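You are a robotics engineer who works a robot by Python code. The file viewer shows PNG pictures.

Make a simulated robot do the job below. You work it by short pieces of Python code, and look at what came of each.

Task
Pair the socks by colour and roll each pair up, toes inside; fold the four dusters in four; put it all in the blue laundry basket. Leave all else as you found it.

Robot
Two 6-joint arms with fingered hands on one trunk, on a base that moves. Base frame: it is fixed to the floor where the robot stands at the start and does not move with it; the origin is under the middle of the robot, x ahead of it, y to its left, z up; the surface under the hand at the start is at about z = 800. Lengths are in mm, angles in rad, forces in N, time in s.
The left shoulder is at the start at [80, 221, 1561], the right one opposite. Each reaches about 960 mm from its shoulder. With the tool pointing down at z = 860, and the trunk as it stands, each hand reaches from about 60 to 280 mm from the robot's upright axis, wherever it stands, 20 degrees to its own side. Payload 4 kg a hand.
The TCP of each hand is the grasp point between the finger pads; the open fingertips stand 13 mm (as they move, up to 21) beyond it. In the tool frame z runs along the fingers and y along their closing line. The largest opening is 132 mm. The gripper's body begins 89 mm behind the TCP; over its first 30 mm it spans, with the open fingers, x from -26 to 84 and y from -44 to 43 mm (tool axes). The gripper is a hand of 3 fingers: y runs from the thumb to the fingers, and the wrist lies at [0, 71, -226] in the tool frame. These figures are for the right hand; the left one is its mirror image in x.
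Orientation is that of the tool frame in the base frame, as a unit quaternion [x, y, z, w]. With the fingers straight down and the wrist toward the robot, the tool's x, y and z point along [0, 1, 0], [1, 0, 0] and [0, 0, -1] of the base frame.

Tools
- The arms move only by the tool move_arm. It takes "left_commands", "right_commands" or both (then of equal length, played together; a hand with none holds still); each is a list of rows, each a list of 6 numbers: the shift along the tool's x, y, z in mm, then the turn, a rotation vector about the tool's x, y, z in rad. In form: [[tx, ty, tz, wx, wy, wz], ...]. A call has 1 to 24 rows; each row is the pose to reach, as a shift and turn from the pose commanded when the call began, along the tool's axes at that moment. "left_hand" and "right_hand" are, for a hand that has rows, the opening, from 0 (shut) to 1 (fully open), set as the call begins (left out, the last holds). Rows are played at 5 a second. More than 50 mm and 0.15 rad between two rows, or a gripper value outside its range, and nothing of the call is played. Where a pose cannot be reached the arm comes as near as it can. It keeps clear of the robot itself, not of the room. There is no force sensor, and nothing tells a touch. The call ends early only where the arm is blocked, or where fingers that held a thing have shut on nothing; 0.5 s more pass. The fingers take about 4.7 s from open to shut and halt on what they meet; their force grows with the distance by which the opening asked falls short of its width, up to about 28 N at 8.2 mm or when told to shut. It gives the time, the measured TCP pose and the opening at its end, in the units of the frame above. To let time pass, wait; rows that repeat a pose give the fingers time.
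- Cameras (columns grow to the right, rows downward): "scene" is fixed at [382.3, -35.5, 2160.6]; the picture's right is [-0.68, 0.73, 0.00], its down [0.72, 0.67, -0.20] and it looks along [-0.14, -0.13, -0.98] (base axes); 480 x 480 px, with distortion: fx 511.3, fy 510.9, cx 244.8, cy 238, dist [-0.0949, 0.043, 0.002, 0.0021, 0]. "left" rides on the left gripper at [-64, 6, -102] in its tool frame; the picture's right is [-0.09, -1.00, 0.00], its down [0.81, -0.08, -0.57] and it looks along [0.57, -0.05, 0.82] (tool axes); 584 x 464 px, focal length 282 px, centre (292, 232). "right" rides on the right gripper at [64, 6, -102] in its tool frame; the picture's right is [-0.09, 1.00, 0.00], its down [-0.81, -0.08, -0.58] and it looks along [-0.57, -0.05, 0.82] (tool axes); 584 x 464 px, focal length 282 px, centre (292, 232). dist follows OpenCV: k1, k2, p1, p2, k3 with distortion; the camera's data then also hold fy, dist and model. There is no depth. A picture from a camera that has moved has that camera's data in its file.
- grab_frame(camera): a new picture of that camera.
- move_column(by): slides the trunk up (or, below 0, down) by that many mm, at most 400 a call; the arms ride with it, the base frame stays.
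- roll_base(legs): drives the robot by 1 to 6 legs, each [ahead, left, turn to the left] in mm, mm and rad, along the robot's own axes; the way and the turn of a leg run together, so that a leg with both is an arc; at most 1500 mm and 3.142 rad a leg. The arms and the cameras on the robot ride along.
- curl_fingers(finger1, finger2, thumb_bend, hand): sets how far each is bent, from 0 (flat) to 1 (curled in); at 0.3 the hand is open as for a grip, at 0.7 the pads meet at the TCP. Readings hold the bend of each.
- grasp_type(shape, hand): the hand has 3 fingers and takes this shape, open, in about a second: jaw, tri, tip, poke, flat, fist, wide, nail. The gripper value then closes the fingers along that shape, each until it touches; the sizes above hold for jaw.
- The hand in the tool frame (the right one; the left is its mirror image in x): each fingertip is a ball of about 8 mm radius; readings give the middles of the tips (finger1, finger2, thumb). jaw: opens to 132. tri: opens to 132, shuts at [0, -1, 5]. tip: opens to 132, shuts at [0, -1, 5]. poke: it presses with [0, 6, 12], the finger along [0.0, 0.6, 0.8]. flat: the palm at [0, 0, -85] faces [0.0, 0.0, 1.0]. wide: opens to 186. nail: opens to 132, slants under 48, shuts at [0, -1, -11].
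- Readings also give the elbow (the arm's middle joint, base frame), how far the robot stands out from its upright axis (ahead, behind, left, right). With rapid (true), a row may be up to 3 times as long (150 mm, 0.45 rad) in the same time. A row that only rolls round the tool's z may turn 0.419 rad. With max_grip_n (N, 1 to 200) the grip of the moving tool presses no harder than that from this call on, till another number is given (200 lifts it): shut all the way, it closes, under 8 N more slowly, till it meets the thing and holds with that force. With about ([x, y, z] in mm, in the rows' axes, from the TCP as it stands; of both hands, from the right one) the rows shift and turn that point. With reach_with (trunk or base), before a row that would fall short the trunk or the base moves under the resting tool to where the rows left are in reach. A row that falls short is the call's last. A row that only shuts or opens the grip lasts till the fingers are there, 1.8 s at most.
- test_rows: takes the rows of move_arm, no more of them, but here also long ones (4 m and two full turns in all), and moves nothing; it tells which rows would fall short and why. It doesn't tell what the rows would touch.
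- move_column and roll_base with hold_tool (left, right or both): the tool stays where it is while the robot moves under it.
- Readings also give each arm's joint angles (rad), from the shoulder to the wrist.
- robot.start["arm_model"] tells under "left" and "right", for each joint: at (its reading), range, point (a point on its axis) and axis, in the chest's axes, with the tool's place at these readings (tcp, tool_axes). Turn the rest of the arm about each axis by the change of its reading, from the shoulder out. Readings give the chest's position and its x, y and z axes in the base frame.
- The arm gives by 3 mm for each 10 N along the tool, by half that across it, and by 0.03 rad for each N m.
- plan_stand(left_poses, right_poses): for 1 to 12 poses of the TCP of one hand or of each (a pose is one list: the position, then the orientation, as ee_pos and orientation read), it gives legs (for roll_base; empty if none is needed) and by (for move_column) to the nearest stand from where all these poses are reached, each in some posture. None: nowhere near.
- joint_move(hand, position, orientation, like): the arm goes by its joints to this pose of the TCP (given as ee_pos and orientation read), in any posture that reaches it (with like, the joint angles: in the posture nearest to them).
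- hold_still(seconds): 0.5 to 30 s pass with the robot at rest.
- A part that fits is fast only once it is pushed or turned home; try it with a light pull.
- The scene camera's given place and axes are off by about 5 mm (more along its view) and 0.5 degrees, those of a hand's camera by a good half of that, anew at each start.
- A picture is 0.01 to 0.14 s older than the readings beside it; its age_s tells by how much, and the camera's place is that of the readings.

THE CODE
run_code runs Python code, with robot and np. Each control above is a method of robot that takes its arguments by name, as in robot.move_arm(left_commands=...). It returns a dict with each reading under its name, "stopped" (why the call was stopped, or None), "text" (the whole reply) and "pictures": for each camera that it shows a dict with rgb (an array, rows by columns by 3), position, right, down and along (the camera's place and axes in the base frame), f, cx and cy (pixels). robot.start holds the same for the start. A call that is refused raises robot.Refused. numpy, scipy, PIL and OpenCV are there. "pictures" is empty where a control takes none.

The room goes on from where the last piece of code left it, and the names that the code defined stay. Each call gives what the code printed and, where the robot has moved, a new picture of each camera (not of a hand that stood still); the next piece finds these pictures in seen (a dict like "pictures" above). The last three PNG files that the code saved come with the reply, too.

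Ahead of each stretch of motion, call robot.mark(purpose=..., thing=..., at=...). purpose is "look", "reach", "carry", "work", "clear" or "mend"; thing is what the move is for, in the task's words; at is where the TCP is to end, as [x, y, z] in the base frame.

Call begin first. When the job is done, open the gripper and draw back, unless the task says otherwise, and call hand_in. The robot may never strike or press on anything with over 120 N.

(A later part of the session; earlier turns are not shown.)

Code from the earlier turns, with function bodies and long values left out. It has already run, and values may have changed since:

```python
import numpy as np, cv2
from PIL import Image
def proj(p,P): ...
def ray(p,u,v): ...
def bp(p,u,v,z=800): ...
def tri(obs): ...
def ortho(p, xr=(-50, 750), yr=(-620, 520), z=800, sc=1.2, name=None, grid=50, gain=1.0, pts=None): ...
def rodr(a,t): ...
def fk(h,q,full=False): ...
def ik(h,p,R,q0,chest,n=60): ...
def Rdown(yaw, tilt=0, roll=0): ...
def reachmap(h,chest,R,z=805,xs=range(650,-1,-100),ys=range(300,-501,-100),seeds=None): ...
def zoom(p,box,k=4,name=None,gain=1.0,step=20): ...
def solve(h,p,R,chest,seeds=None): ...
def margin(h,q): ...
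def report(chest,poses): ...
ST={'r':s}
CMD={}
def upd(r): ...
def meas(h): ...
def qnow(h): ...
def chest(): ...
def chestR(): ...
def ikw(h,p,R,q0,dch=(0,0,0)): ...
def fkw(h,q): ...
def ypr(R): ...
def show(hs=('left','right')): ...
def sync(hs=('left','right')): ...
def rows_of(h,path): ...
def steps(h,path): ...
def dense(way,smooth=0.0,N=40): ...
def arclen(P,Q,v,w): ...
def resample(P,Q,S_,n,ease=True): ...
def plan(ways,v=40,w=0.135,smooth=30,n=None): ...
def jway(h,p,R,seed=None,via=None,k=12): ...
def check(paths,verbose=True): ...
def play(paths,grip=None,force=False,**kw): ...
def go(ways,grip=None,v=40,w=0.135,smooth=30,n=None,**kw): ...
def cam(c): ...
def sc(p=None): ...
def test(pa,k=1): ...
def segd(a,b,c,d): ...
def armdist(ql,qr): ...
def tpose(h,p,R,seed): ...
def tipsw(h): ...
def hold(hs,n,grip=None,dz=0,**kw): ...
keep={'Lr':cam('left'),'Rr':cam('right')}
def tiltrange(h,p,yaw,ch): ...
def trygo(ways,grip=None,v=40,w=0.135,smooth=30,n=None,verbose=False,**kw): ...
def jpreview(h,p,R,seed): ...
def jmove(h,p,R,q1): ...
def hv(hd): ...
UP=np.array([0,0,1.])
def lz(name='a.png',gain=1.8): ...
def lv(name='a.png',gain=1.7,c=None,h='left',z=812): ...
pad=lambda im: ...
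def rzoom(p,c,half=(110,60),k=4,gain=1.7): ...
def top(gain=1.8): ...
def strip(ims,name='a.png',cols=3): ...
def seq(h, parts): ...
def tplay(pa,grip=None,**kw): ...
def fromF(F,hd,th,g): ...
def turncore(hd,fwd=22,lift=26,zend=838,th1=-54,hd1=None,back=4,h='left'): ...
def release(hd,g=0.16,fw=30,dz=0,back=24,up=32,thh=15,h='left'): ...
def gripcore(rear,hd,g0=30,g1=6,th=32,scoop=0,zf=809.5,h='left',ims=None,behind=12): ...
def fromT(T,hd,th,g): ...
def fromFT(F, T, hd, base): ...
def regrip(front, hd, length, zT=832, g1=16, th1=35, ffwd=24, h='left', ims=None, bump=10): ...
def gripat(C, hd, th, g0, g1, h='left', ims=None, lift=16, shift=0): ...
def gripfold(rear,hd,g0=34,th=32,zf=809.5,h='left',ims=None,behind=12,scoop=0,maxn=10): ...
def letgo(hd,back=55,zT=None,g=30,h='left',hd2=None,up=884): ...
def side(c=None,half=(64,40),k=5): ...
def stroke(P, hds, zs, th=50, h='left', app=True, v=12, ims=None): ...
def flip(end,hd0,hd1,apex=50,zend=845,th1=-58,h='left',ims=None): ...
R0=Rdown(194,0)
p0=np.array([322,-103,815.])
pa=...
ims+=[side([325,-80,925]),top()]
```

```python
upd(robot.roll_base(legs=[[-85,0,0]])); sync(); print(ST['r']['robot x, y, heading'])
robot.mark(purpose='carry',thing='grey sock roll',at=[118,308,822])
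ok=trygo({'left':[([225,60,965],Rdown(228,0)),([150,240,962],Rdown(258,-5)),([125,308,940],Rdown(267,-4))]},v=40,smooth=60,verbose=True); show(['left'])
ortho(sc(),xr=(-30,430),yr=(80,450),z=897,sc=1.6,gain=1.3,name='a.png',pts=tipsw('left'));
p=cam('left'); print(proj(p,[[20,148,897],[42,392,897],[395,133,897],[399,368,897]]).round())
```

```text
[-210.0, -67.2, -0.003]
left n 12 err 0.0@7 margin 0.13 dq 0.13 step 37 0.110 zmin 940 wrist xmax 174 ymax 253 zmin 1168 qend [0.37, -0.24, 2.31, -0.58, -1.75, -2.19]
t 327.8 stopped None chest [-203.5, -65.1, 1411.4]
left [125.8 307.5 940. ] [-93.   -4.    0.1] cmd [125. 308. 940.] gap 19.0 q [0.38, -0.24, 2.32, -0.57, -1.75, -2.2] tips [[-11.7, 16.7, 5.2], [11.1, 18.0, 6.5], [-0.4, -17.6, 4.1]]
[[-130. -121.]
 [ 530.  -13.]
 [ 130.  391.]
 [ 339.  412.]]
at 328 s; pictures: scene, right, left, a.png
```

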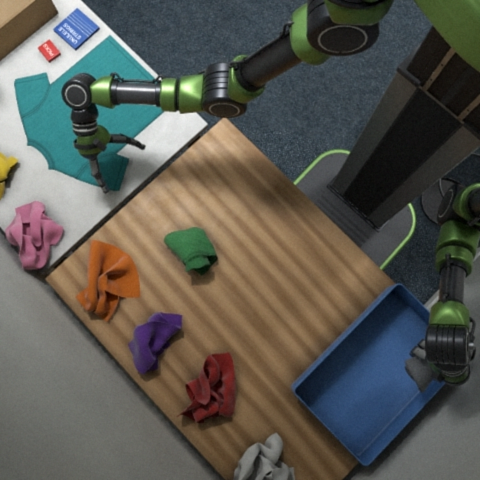

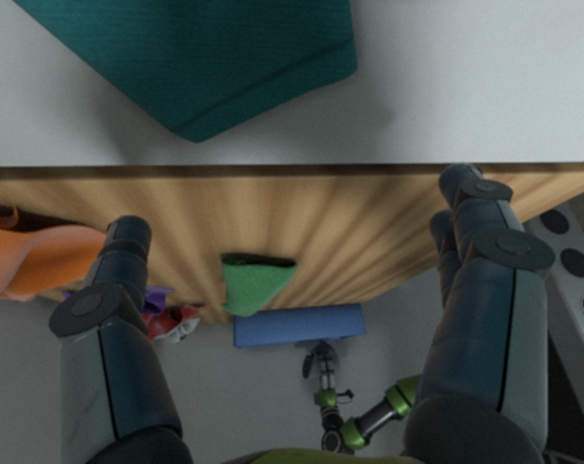

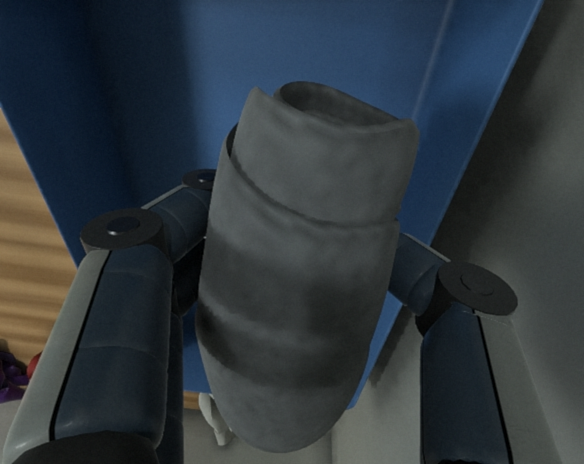

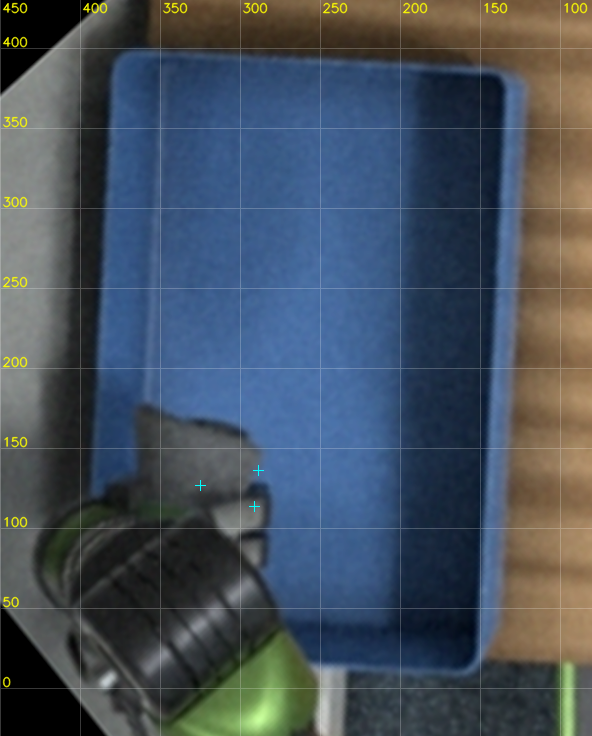

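```python
Rb=Rdown(267,0)
ok=trygo({'left':[([104,326,880],Rb),([101,326,845],Rb),([100,314,823],Rdown(267,-3)),([100,312,820],Rdown(267,-3))]},v=24,smooth=14); show(['left'])
if ok:
    robot.mark(purpose='clear',thing='grey sock roll',at=[125,290,950])
    p2=CMD['left'][0].copy()
    play({'left':[(p2+UP*z,Rdown(267,-3+3*min(1,i/5))) for i,z in enumerate((0,0,0,0,0,0,0,0,0,1,4))]},{'left':80/132}); show(['left']); ims=[top()]
    trygo({'left':[(p2+UP*50,Rb),(p2+[10,-5,105],Rb),(p2+[40,-40,135],Rdown(260,0))]},v=22,smooth=20); show(['left'])
    strip(ims+[ortho(sc(),xr=(-30,260),yr=(120,420),z=830,sc=1.38,gain=1.4)])
```

```text
t 334.5 stopped None chest [-203.8, -65.1, 1411.4]
left [100.7 312.2 820.2] [-93.1  -2.9  -0.2] cmd [100. 312. 820.] gap 19.0 q [0.42, -0.38, 2.06, -0.58, -1.39, -2.02] tips [[-11.7, 16.7, 5.2], [11.1, 18.0, 6.5], [-0.4, -17.6, 4.1]]
t 337.9 stopped None chest [-203.8, -65.1, 1411.4]
left [101.2 312.1 823.3] [-93.1   0.    0.2] cmd [100. 312. 824.] gap 78.5 q [0.38, -0.39, 2.07, -0.64, -1.39, -1.97] tips [[-12.6, 48.1, 5.0], [12.5, 48.6, 4.9], [-0.1, -49.4, 3.8]]
t 340.5 stopped None chest [-203.6, -65.1, 1411.4]
left [140.7 271.9 955. ] [-100.    0.    0.] cmd [140. 272. 955.] gap 78.5 q [0.19, -0.26, 2.36, -0.66, -1.77, -2.17] tips [[-12.6, 48.1, 5.0], [12.5, 48.6, 4.9], [-0.1, -49.4, 3.8]]
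at 340 s; pictures: scene, left, a.png
```

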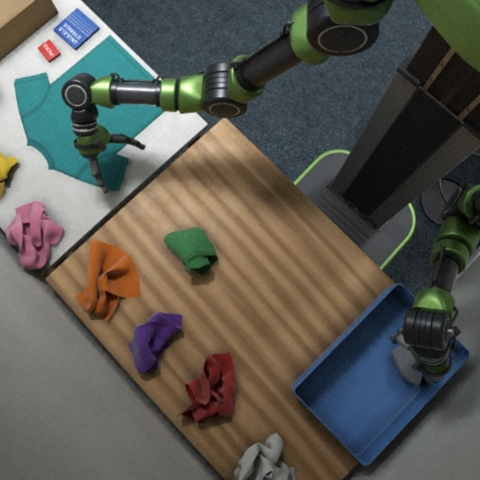

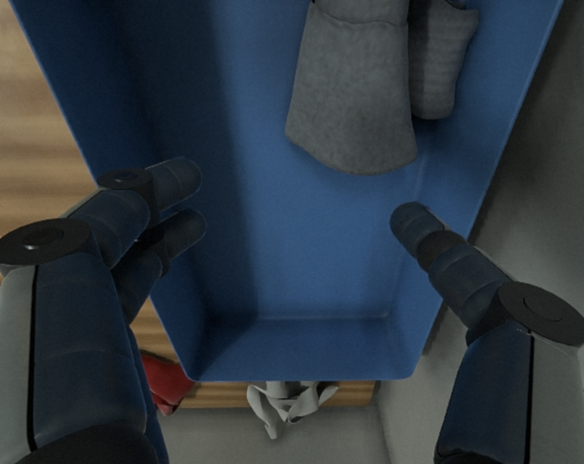

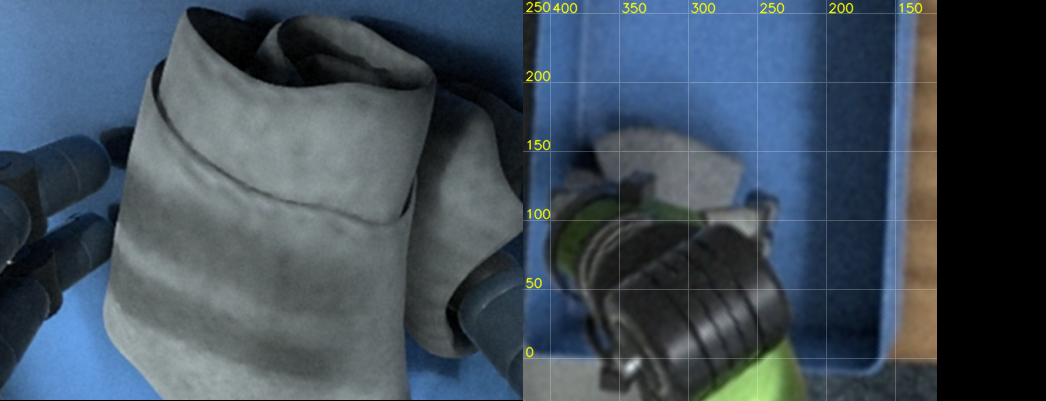

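```python
robot.mark(purpose='work',thing='grey sock roll, onto its cuff',at=[102,322,862])
pa=seq('left',[('rows',[([128,262,950],Rdown(263,0)),([116,254,942],Rdown(266,0)),([108,248,932],Rb),([104,246,920],Rb),([103,245,908],Rb),([102,245,896],Rb),([102,245,886],Rb),([102,246,876],Rb),([102,247,867],Rb),([102,250,858],Rb),([102,256,850],Rb)])])
tplay({'left':pa},{'left':0}); ims=[cam('left')['rgb']]
trygo({'left':[([102,275,850],Rdown(267,-3)),([103,300,857],Rdown(267,-6)),([104,322,864],Rdown(267,-9))]},v=11,smooth=10); ims+=[cam('left')['rgb']]
robot.mark(purpose='clear',thing='grey sock roll',at=[110,270,950])
trygo({'left':[([104,322,895],Rdown(267,-6)),([110,290,945],Rb)]},v=22,smooth=20); show(['left'])
strip([np.clip(i*1.5,0,255).astype(np.uint8) for i in ims])
```

```text
t 347.4 stopped None chest [-203.7, -65.1, 1411.4]
left [110.7 289.8 944.3] [-93.1  -0.1   0.1] cmd [110. 290. 945.] gap 0.0 q [0.28, -0.32, 2.38, -0.66, -1.75, -2.12] tips [[-11.7, 5.4, 4.7], [12.5, 5.9, 5.0], [-0.3, -3.8, 3.8]]
at 347 s; pictures: scene, left, a.png
```

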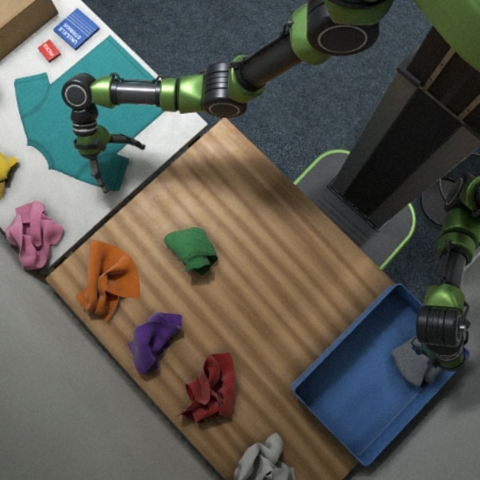

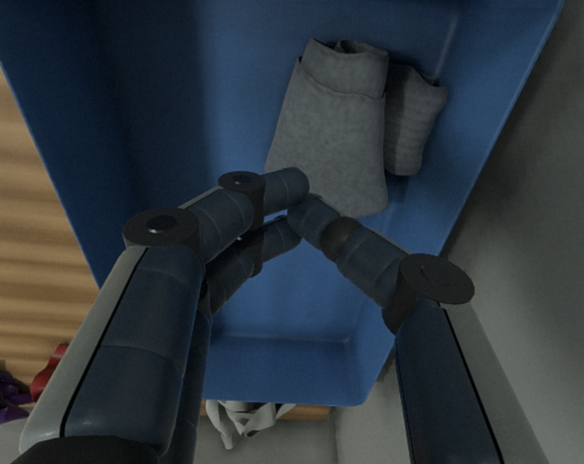

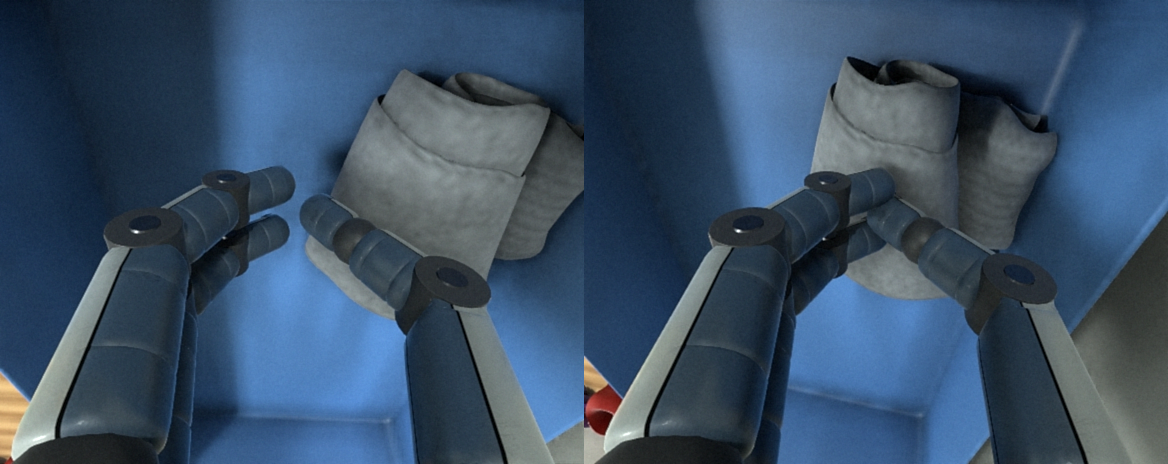

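```python
robot.mark(purpose='mend',thing='green socks, unroll',at=[335,-300,830])
upd(robot.roll_base(legs=[[85,-70,0]])); sync(); print(ST['r']['robot x, y, heading'])
ok=trygo({'left':[([270,20,950],Rdown(225,-5)),([325,-230,915],Rdown(182,-15)),([332,-296,885],Rdown(172,-22))]},grip={'left':44/132},v=45,smooth=70,verbose=True); show()
keep['h0']=lv('b.png',z=820); strip([side([300,-300,825]),ortho(sc(),xr=(170,440),yr=(-430,-170),z=820,sc=1.5,gain=1.3)])
```

```text
[-121.6, -132.6, -0.008]
left n 14 err 0.0@12 margin 0.19 dq 0.22 step 44 0.132 zmin 885 wrist xmax 351 ymax 131 zmin 1121 qend [-0.77, 0.48, 1.26, -0.19, -1.49, -2.51]
t 353.2 stopped None chest [-118.0, -135.9, 1411.4]
left [ 331.1 -296.1  885.8] [172.2 -22.   -0. ] cmd [ 332. -296.  885.] gap 42.0 q [-0.78, 0.47, 1.3, -0.19, -1.51, -2.51] tips [[-11.3, 29.7, 4.7], [12.1, 29.5, 6.1], [0.0, -30.8, 5.0]]
right [ 358.  -648.3  867.5] [-172.3   -2.   -31.9] cmd [ 358.1 -648.5  867.3] gap 131.0 q [0.87, 0.47, 1.12, 0.83, -1.6, 2.37] tips [[11.8, 74.0, 4.8], [-11.8, 73.3, 5.1], [0.1, -75.7, 4.0]]
at 353 s; pictures: scene, right, left, b.png, a.png
```

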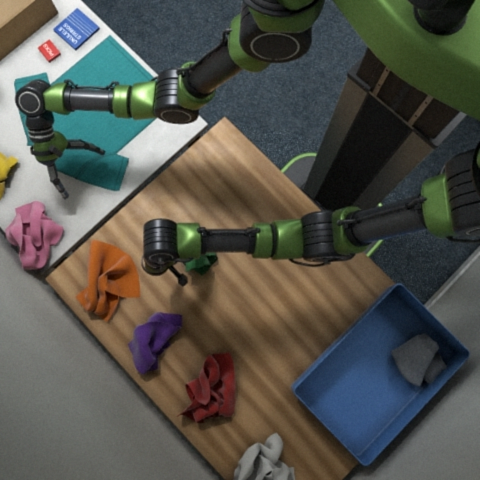

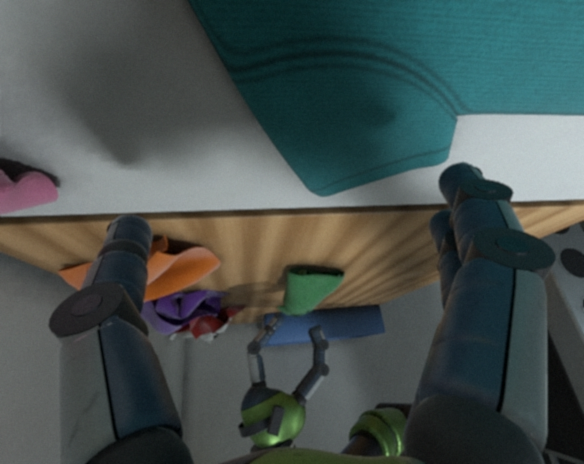

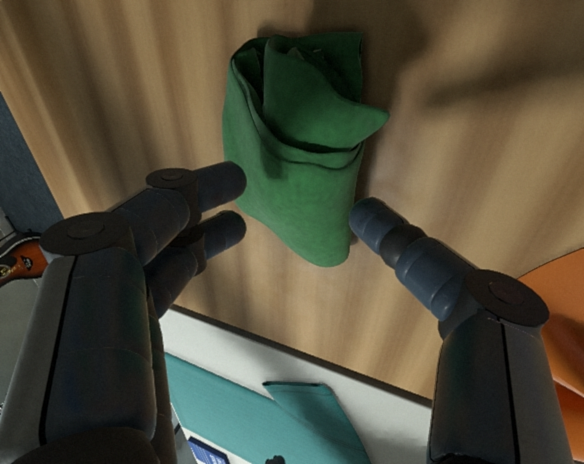

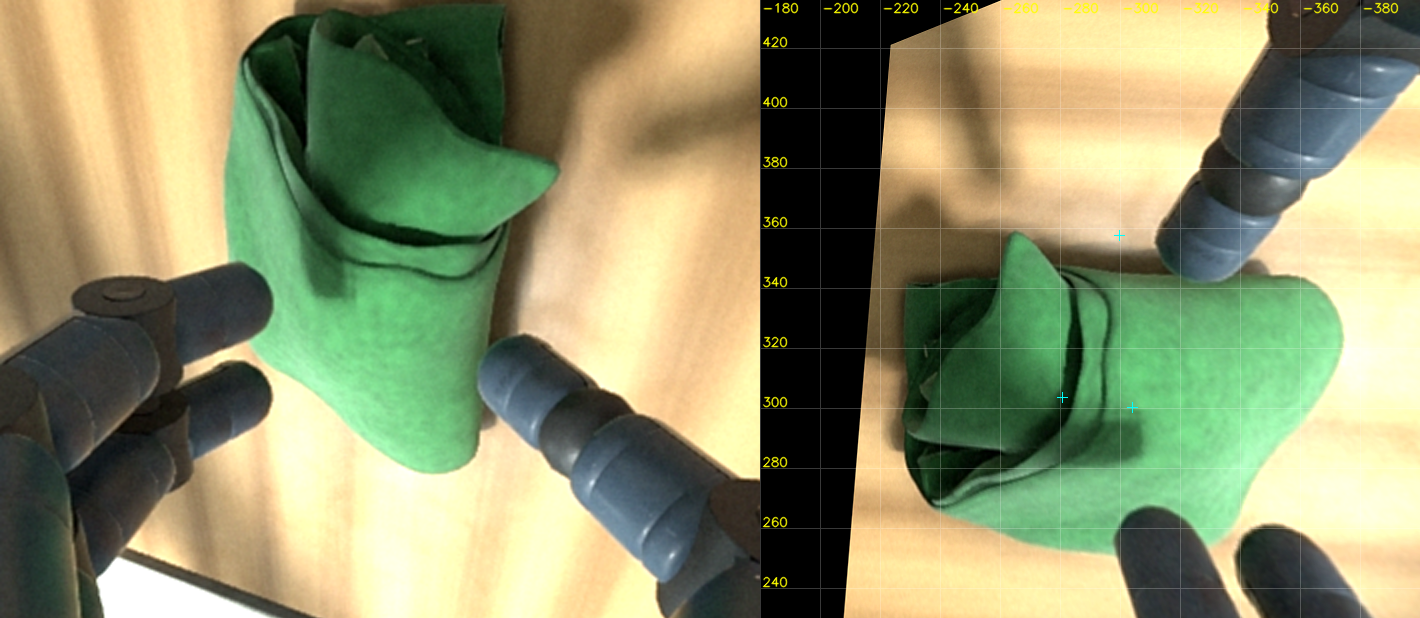

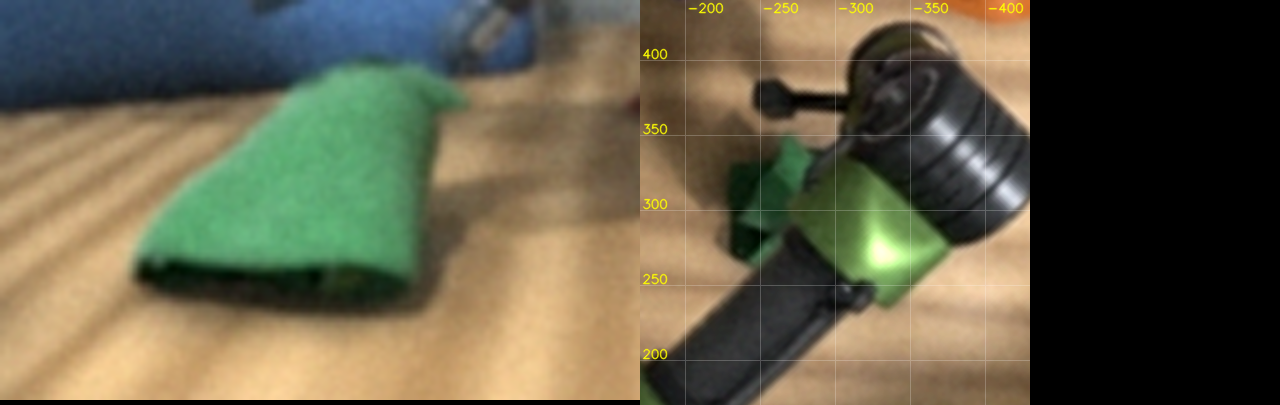

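```python
hd=-3;H=hv(hd);T0=np.array([357,-307,819.]);g0=46;th=-32
p0,R0=fromT(T0,hd,th,g0);ims=[]
if trygo({'left':[(p0+6*H+UP*22,Rdown(177,-28)),(p0,R0)]},grip={'left':g0/132},v=16,smooth=12):
    n=8;rows=[fromT(T0-18*H*(i+1)/n,hd,th,g0+(5-g0)*(i+1)/n) for i in range(n)]
    tplay({'left':rows},{'left':0}); show(['left']); ims+=[side(),top()]
    p1=CMD['left'][0].copy();H=hv(-8)
    trygo({'left':[(p1+UP*24-6*H,Rdown(176,-16)),(p1+UP*48-28*H,Rdown(174,4)),(p1+UP*55-65*H,Rdown(172,24)),(p1+UP*42-105*H,Rdown(170,38)),(p1+UP*16-135*H,Rdown(170,42))]},v=18,w=0.148,smooth=12); show(['left']); ims+=[side(p1-80*H),top()]
    strip(ims,cols=2)
```

```text
t 357.2 stopped None chest [-117.9, -136.3, 1411.4]
left [ 331.6 -305.6  830.1] [ 1.77e+02 -3.21e+01 -1.00e-01] cmd [ 331.4 -305.7  828.5] gap 2.2 q [-0.74, 0.61, 0.89, -0.09, -1.38, -2.44] tips [[-11.9, 14.3, 6.4], [12.6, 9.3, 6.7], [-0.1, -12.0, 5.0]]
t 360.6 stopped None chest [-119.1, -135.6, 1411.4]
left [ 197.6 -286.9  845.6] [169.8  42.    0. ] cmd [ 197.7 -286.9  844.5] gap 3.0 q [-1.46, -0.1, 1.58, -1.45, -1.28, -1.52] tips [[-12.0, 13.5, 4.6], [11.6, 8.9, 6.2], [-0.1, -12.0, 5.0]]
at 361 s; pictures: scene, left, a.png
```

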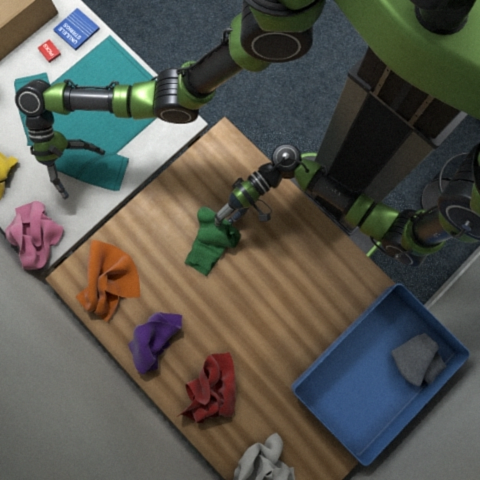

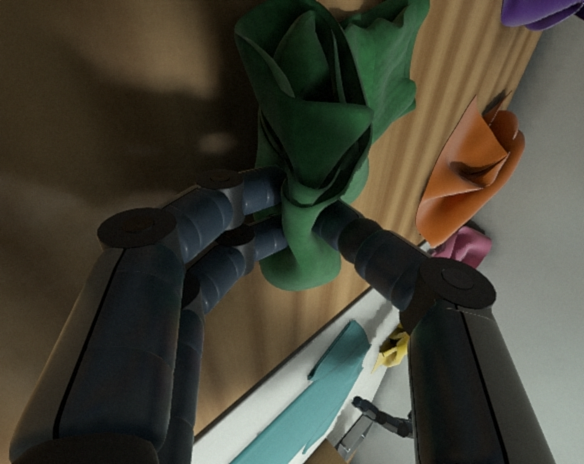

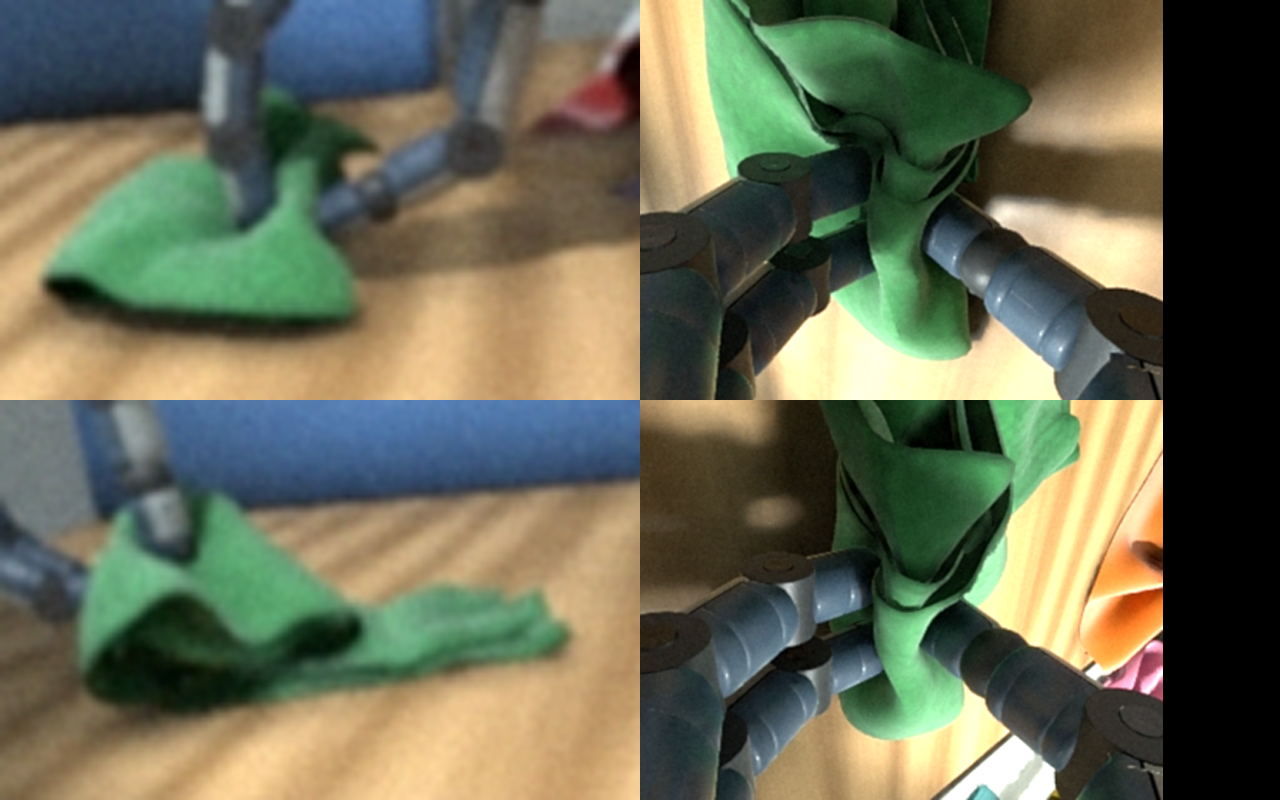

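```python
p2=CMD['left'][0].copy();H=hv(-10)
pa=seq('left',[('rows',[(p2-2*H,Rdown(170,40)),(p2-7*H+1*UP,Rdown(170,36)),(p2-14*H+3*UP,Rdown(170,30)),(p2-22*H+8*UP,Rdown(170,23)),(p2-28*H+20*UP,Rdown(171,15)),(p2-26*H+42*UP,Rdown(172,8))]),
 ('way',[([240,-280,900],Rdown(176,0)),([318,-268,868],Rdown(182,-8))],dict(v=32,smooth=30))])
tplay({'left':pa},{'left':32/132}); show(['left'])
keep['h1']=lv('b.png',z=810); strip([side([270,-280,825]),ortho(sc(),xr=(130,400),yr=(-410,-150),z=815,sc=1.5,gain=1.3)])
```

```text
t 363.5 stopped None chest [-117.9, -136.1, 1411.4]
left [ 317.3 -267.4  869.2] [-178.    -8.2   -0.2] cmd [ 318. -268.  868.] gap 33.0 q [-0.84, 0.26, 1.55, -0.42, -1.44, -2.29] tips [[-12.5, 23.3, 4.4], [12.3, 24.4, 4.7], [0.1, -25.9, 4.5]]
at 364 s; pictures: scene, left, b.png, a.png
```

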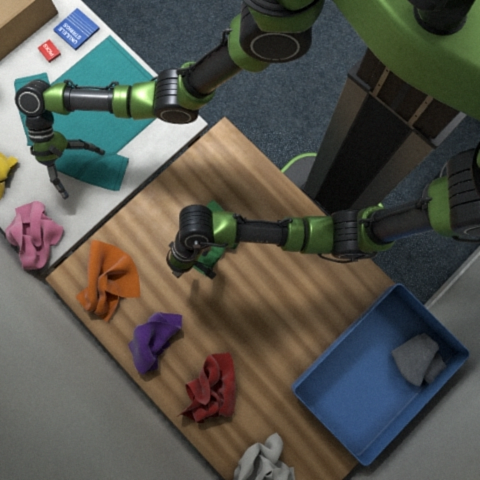

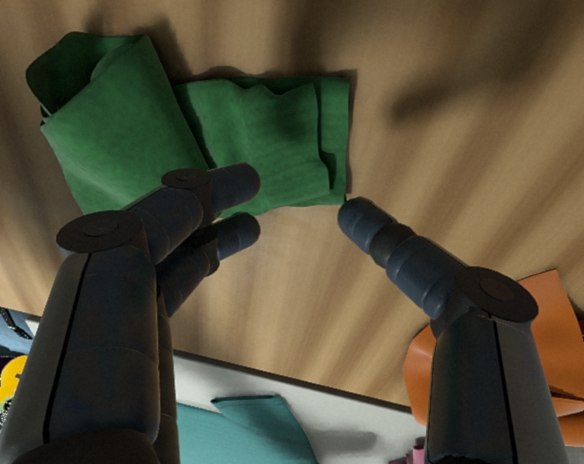

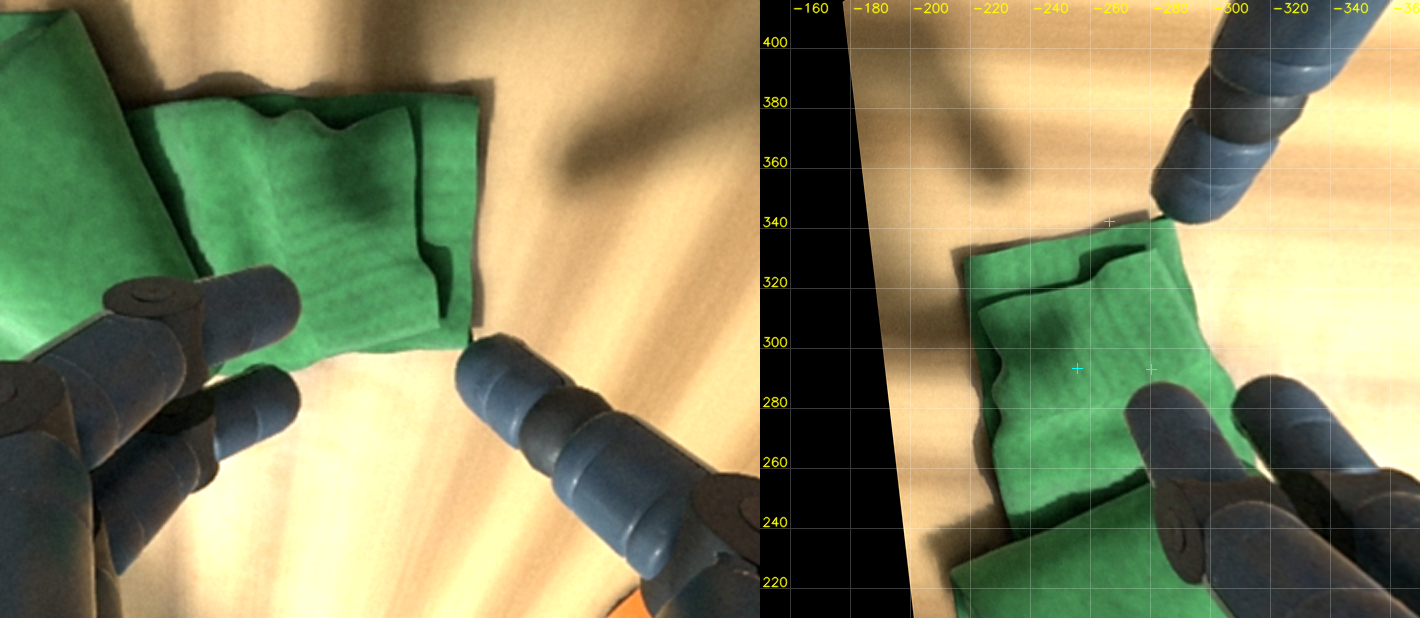

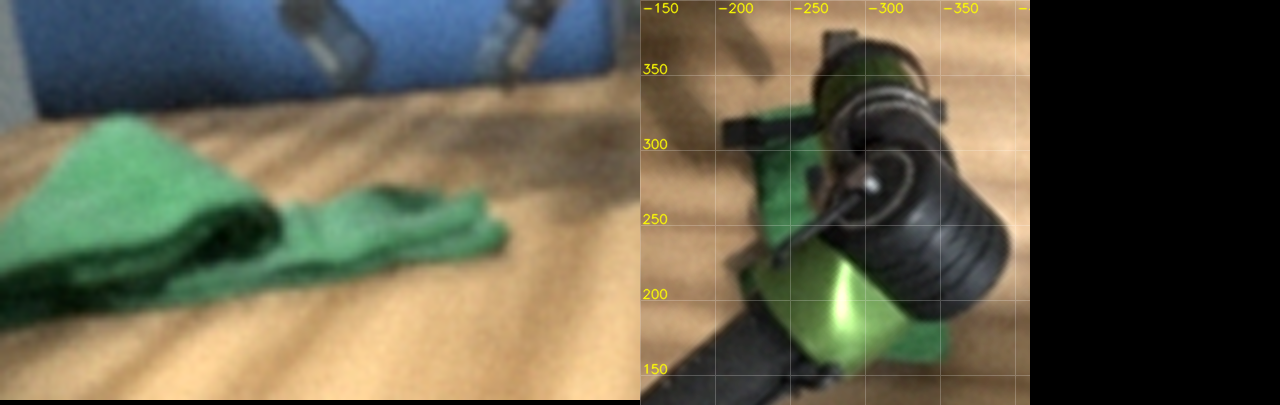

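```python
import time
top()
lv('l.png')
show(['left','right'])
```

```text
t 363.5 stopped None chest [-117.9, -136.1, 1411.4]
left [ 317.3 -267.4  869.2] [-178.    -8.2   -0.2] cmd [ 318. -268.  868.] gap 33.0 q [-0.84, 0.26, 1.55, -0.42, -1.44, -2.29] tips [[-12.5, 23.3, 4.4], [12.3, 24.4, 4.7], [0.1, -25.9, 4.5]]
right [ 358.4 -648.8  867.2] [-172.3   -2.   -31.9] cmd [ 358.1 -648.5  867.3] gap 131.0 q [0.87, 0.47, 1.12, 0.83, -1.6, 2.37] tips [[11.8, 74.0, 4.8], [-11.8, 73.3, 5.1], [0.1, -75.7, 4.0]]
at 364 s; pictures: l.png
```

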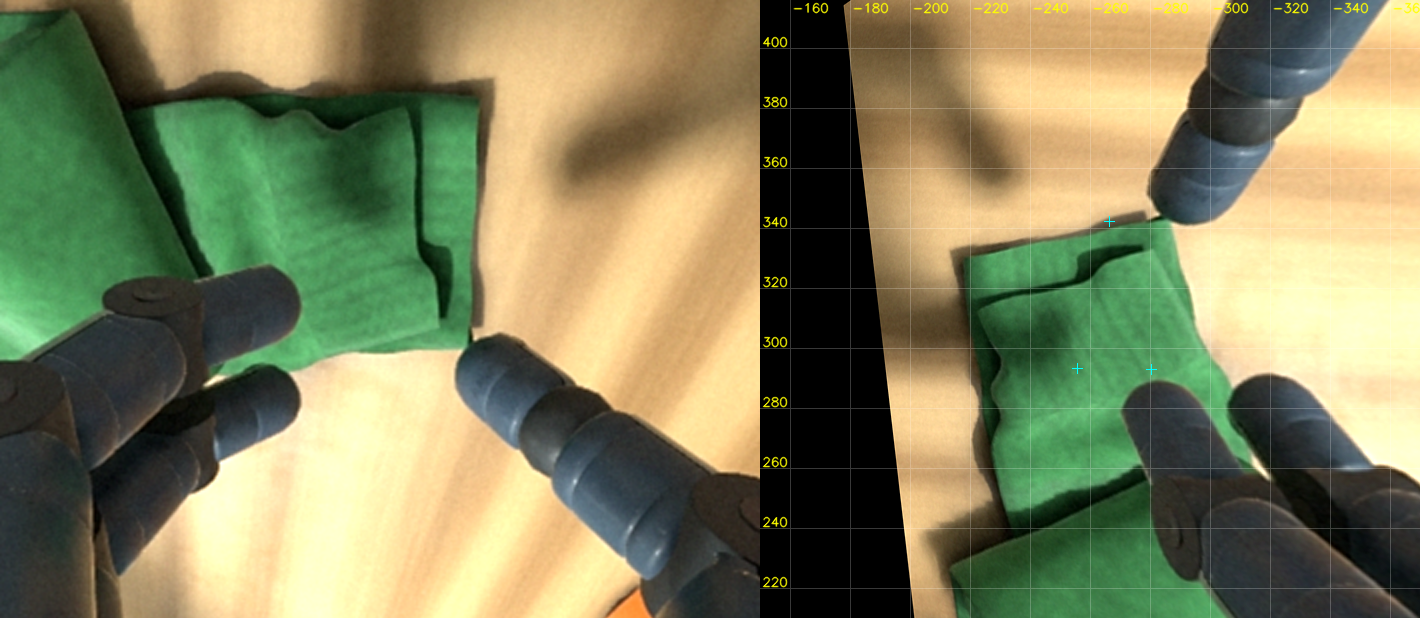

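```python
p=sc()
ortho(p,name='a.png',gain=1.3)
Image.fromarray(cam('left')['rgb']).save('b.png')
Image.fromarray(cam('right')['rgb']).save('c.png')
```

```text
at 364 s; pictures: a.png, b.png, c.png
```

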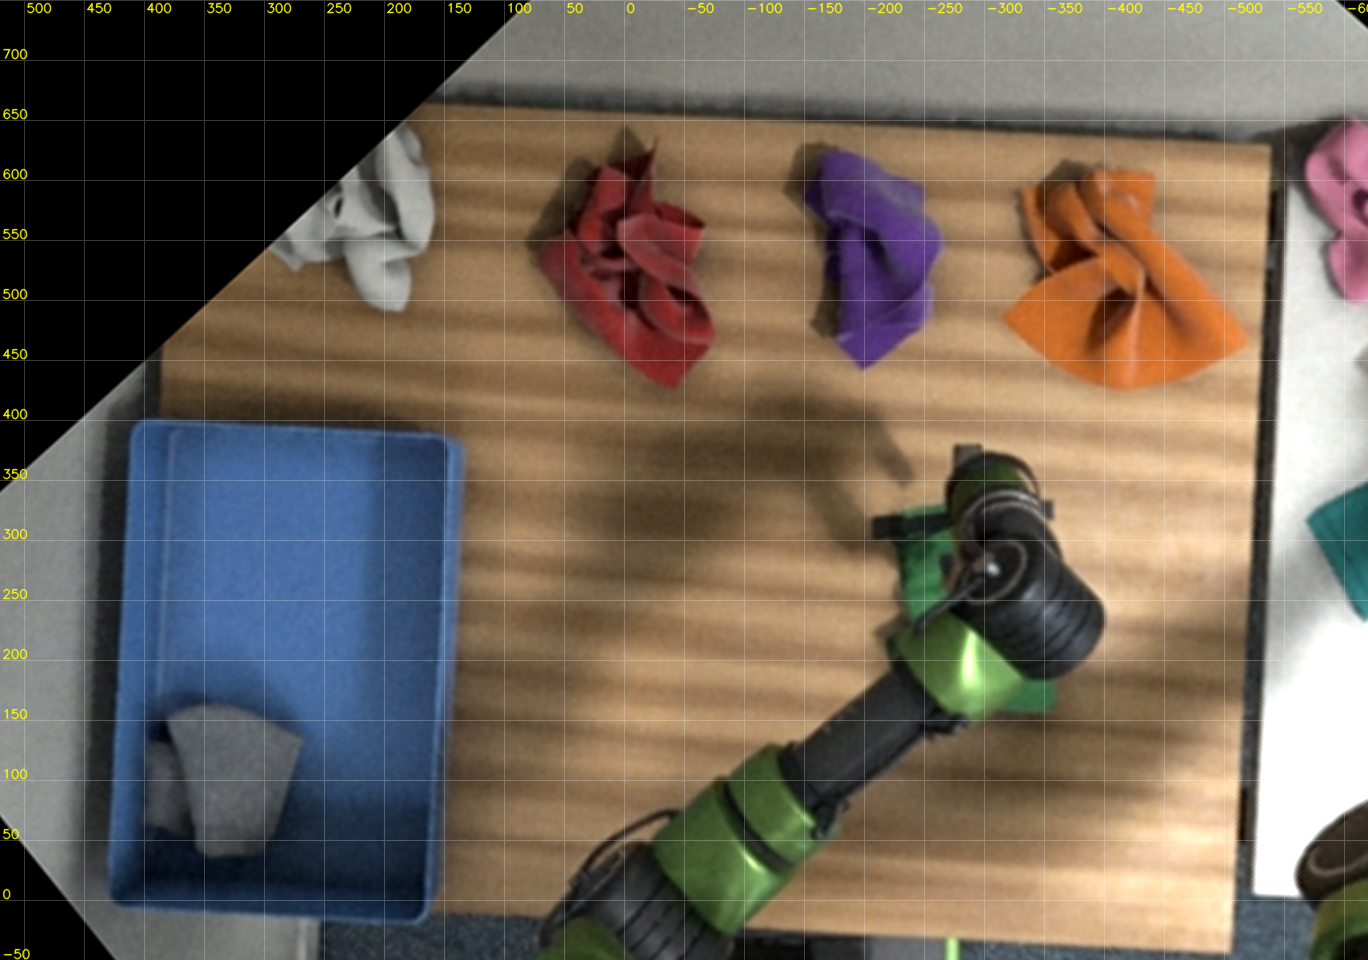

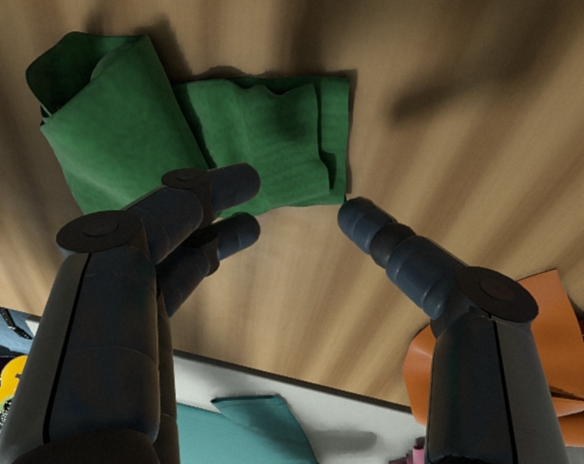

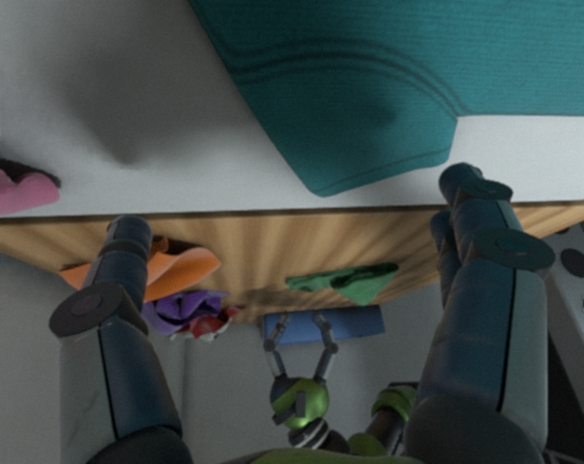

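```python
robot.mark(purpose='mend',thing='green socks',at=[317,-256,815])
hd=11;H=hv(hd)
T0=np.array([339,-252,810.5])
p0,R0=fromT(T0,hd,-8,33)
print(p0)
ims=[]
ok=trygo({'left':[(p0+UP*18,R0),(p0,R0)]},v=18,w=0.14,smooth=10)
ims.append(top())
if ok:
    n=6
    rows=[fromT(T0-12*H*(i+1)/n,hd,-8+4*(i+1)/n,33+(3-33)*(i+1)/n) for i in range(n)]
    ok=tplay({'left':rows},{'left':0},max_grip_n=12)
    ims.append(top());show(['left'])
    p1=CMD['left'][0]
    ok=trygo({'left':[(p1+[-4,0,70],Rdown(hd+180,0))]},v=25,w=0.14)
    ims.append(top());ims.append(side());show(['left'])
strip(ims,'a.png',2)
```

```text
[ 314.75857599 -256.71205549  818.00998635]
t 366.6 stopped None chest [-119.3, -135.7, 1411.5]
left [ 316.8 -257.3  818.8] [-169.2   -4.     0. ] cmd [ 317.2 -256.2  815.2] gap 0.0 q [-0.86, 0.22, 1.44, -0.55, -1.35, -2.06] tips [[-12.4, 7.3, 7.7], [12.3, 6.0, 6.8], [0.4, -9.1, 6.2]]
t 368.0 stopped None chest [-118.2, -136.0, 1411.3]
left [ 312.9 -255.9  887. ] [-1.691e+02  1.000e-01  1.000e-01] cmd [ 313.2 -256.2  885.2] gap 0.0 q [-0.9, 0.21, 1.66, -0.61, -1.5, -2.12] tips [[-11.8, 5.1, 6.1], [12.3, 6.0, 6.8], [0.6, -6.7, 5.4]]
at 368 s; pictures: scene, left, a.png
```

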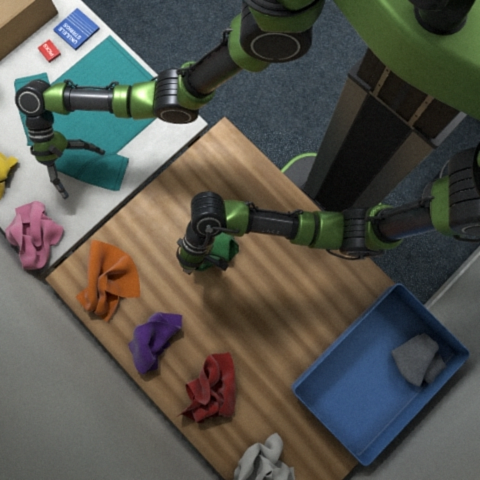

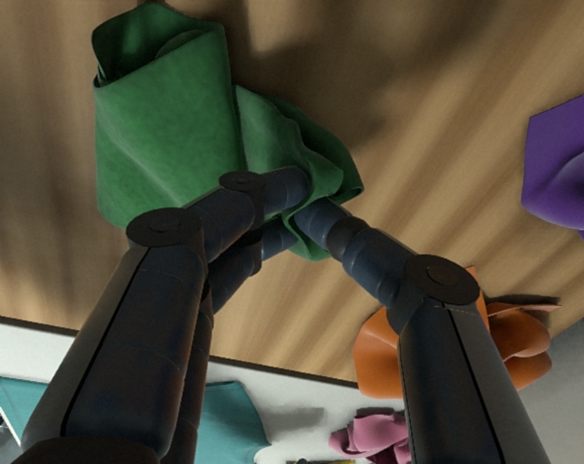

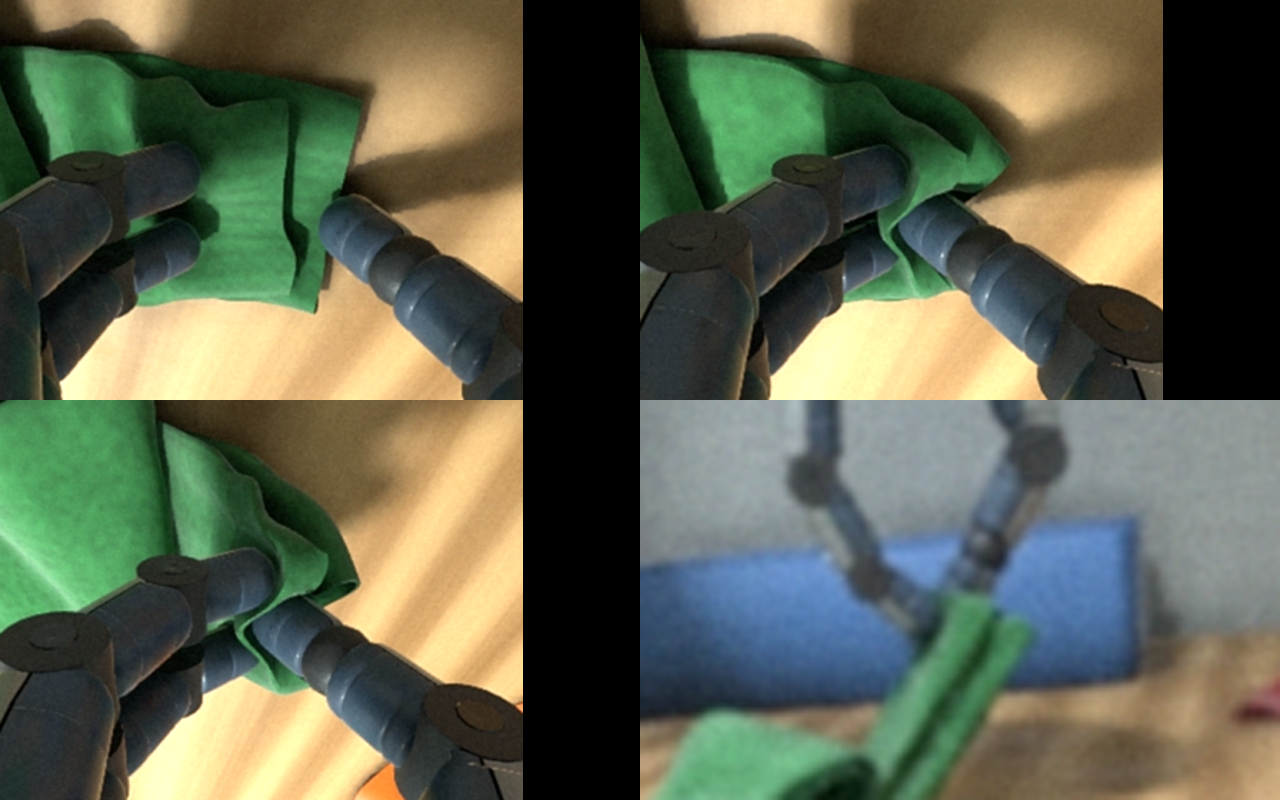

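```python
robot.mark(purpose='mend',thing='green socks',at=[200,-262,1120])
ok=trygo({'left':[([280,-258,980],Rdown(191,0)),([200,-262,1120],Rdown(191,0))]},v=40,w=0.14,verbose=True)
show(['left'])
pr=cam('right'); pl=cam('left')
a=np.ascontiguousarray(pr['rgb'][::-1,::-1]); 
Image.fromarray(np.clip(np.hstack([cv2.resize(a,None,fx=1.4,fy=1.4),cv2.resize(pl['rgb'],None,fx=1.4,fy=1.4)])*1.5,0,255).astype(np.uint8)).save('a.png')
```

```text
left n 8 err 58.0@7 margin 0.00 dq 0.10 step 37 0.000 zmin 906 wrist xmax 236 ymax -270 zmin 1132 qend [-1.13, 0.41, 2.16, -0.85, -2.01, -2.45]
NOT PLAYED: ['left hand would fall short: row 6, 7, 8 (row 6: joint 5 at its end (1 is at the shoulder); short by 9.0 mm and 0.0 rad; the last pose is in reach with the trunk moved by 100.0 mm; with reach_with the robot looks for a place from which the rows are in reach)']
t 368.0 stopped None chest [-118.2, -136.0, 1411.3]
left [ 312.9 -255.9  887. ] [-1.691e+02  1.000e-01  1.000e-01] cmd [ 313.2 -256.2  885.2] gap 0.0 q [-0.9, 0.21, 1.66, -0.61, -1.5, -2.12] tips [[-11.8, 5.1, 6.1], [12.3, 6.0, 6.8], [0.6, -6.7, 5.4]]
at 368 s; pictures: scene, a.png
```

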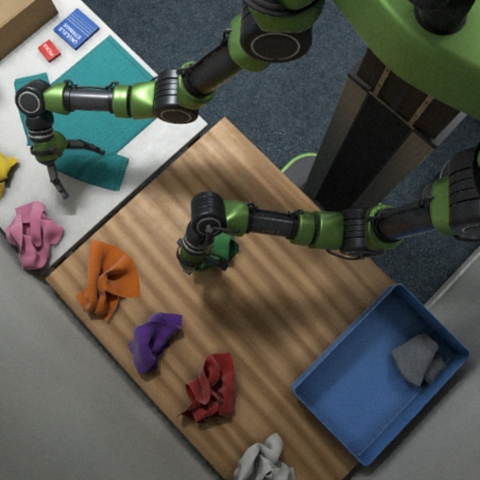

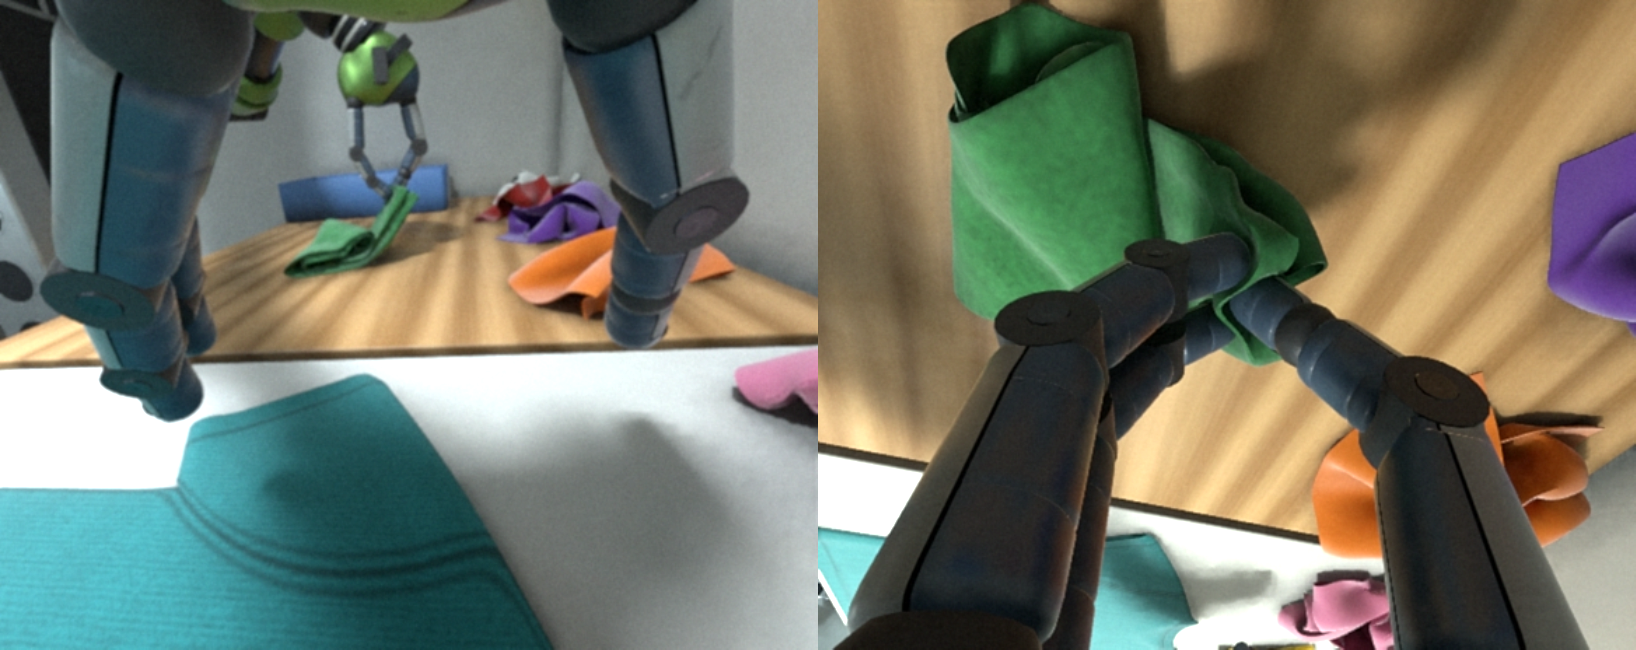

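```python
for t in (20,35,50):
  for pe in ([200,-262,1120],[150,-262,1200],[100,-262,1200]):
    pa=plan({'left':[([280,-258,980],Rdown(191,t*0.4)),(pe,Rdown(191,t))]},40,0.14,30)
    print(t,pe,end=' ');check(pa,True)
```

```text
20 [200, -262, 1120] left n 8 err 0.0@6 margin 0.07 dq 0.10 step 37 0.052 zmin 906 wrist xmax 230 ymax -271 zmin 1130 qend [-1.31, 0.3, 2.17, -1.18, -1.93, -2.41]
20 [150, -262, 1200] left n 10 err 22.7@9 margin 0.00 dq 0.12 step 39 0.055 zmin 907 wrist xmax 229 ymax -272 zmin 1131 qend [-1.43, 0.47, 2.24, -1.38, -2.01, -2.65]
20 [100, -262, 1200] left n 11 err 44.0@10 margin 0.00 dq 0.13 step 38 0.053 zmin 907 wrist xmax 229 ymax -272 zmin 1130 qend [-1.57, 0.46, 2.25, -1.51, -2.01, -2.65]
35 [200, -262, 1120] left n 8 err 0.0@1 margin 0.22 dq 0.13 step 37 0.090 zmin 906 wrist xmax 225 ymax -272 zmin 1128 qend [-1.42, 0.22, 2.13, -1.41, -1.78, -2.32]
35 [150, -262, 1200] left n 10 err 0.0@1 margin 0.12 dq 0.12 step 39 0.096 zmin 907 wrist xmax 223 ymax -273 zmin 1129 qend [-1.55, 0.37, 2.21, -1.57, -1.88, -2.56]
35 [100, -262, 1200] left n 11 err 0.0@1 margin 0.05 dq 0.12 step 38 0.094 zmin 907 wrist xmax 224 ymax -273 zmin 1128 qend [-1.68, 0.37, 2.2, -1.68, -1.95, -2.56]
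50 [200, -262, 1120] left n 8 err 0.0@1 margin 0.33 dq 0.15 step 37 0.129 zmin 906 wrist xmax 219 ymax -273 zmin 1126 qend [-1.5, 0.14, 2.04, -1.64, -1.67, -2.19]
50 [150, -262, 1200] left n 10 err 0.0@1 margin 0.24 dq 0.15 step 39 0.137 zmin 907 wrist xmax 218 ymax -274 zmin 1127 qend [-1.63, 0.27, 2.15, -1.76, -1.74, -2.43]
50 [100, -262, 1200] left n 11 err 0.0@1 margin 0.12 dq 0.15 step 38 0.133 zmin 907 wrist xmax 219 ymax -274 zmin 1126 qend [-1.75, 0.28, 2.13, -1.86, -1.82, -2.45]
at 368 s; pictures: none, as the robot has not moved
```

```python
robot.mark(purpose='mend',thing='green socks',at=[190,-262,1130])
ok=trygo({'left':[([280,-258,980],Rdown(191,14)),([190,-262,1130],Rdown(191,35))]},v=40,w=0.14,verbose=True)
show(['left'])
def both(name='a.png',g=1.5):
    pr=cam('right'); pl=cam('left')
    a=np.ascontiguousarray(pr['rgb'][::-1,::-1]); 
    Image.fromarray(np.clip(np.hstack([cv2.resize(a,None,fx=1.4,fy=1.4),cv2.resize(pl['rgb'],None,fx=1.4,fy=1.4)])*g,0,255).astype(np.uint8)).save(name)
both()
```

```text
left n 8 err 0.0@1 margin 0.20 dq 0.13 step 39 0.095 zmin 907 wrist xmax 224 ymax -273 zmin 1129 qend [-1.44, 0.23, 2.14, -1.43, -1.81, -2.35]
t 370.2 stopped None chest [-119.0, -136.0, 1411.4]
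left [ 189.7 -261.4 1131.7] [-169.1   35.1   -0. ] cmd [ 190. -262. 1130.] gap 0.0 q [-1.45, 0.22, 2.15, -1.44, -1.81, -2.35] tips [[-11.8, 5.1, 6.1], [11.7, 6.3, 5.6], [0.6, -6.7, 5.4]]
at 370 s; pictures: scene, left, a.png
```

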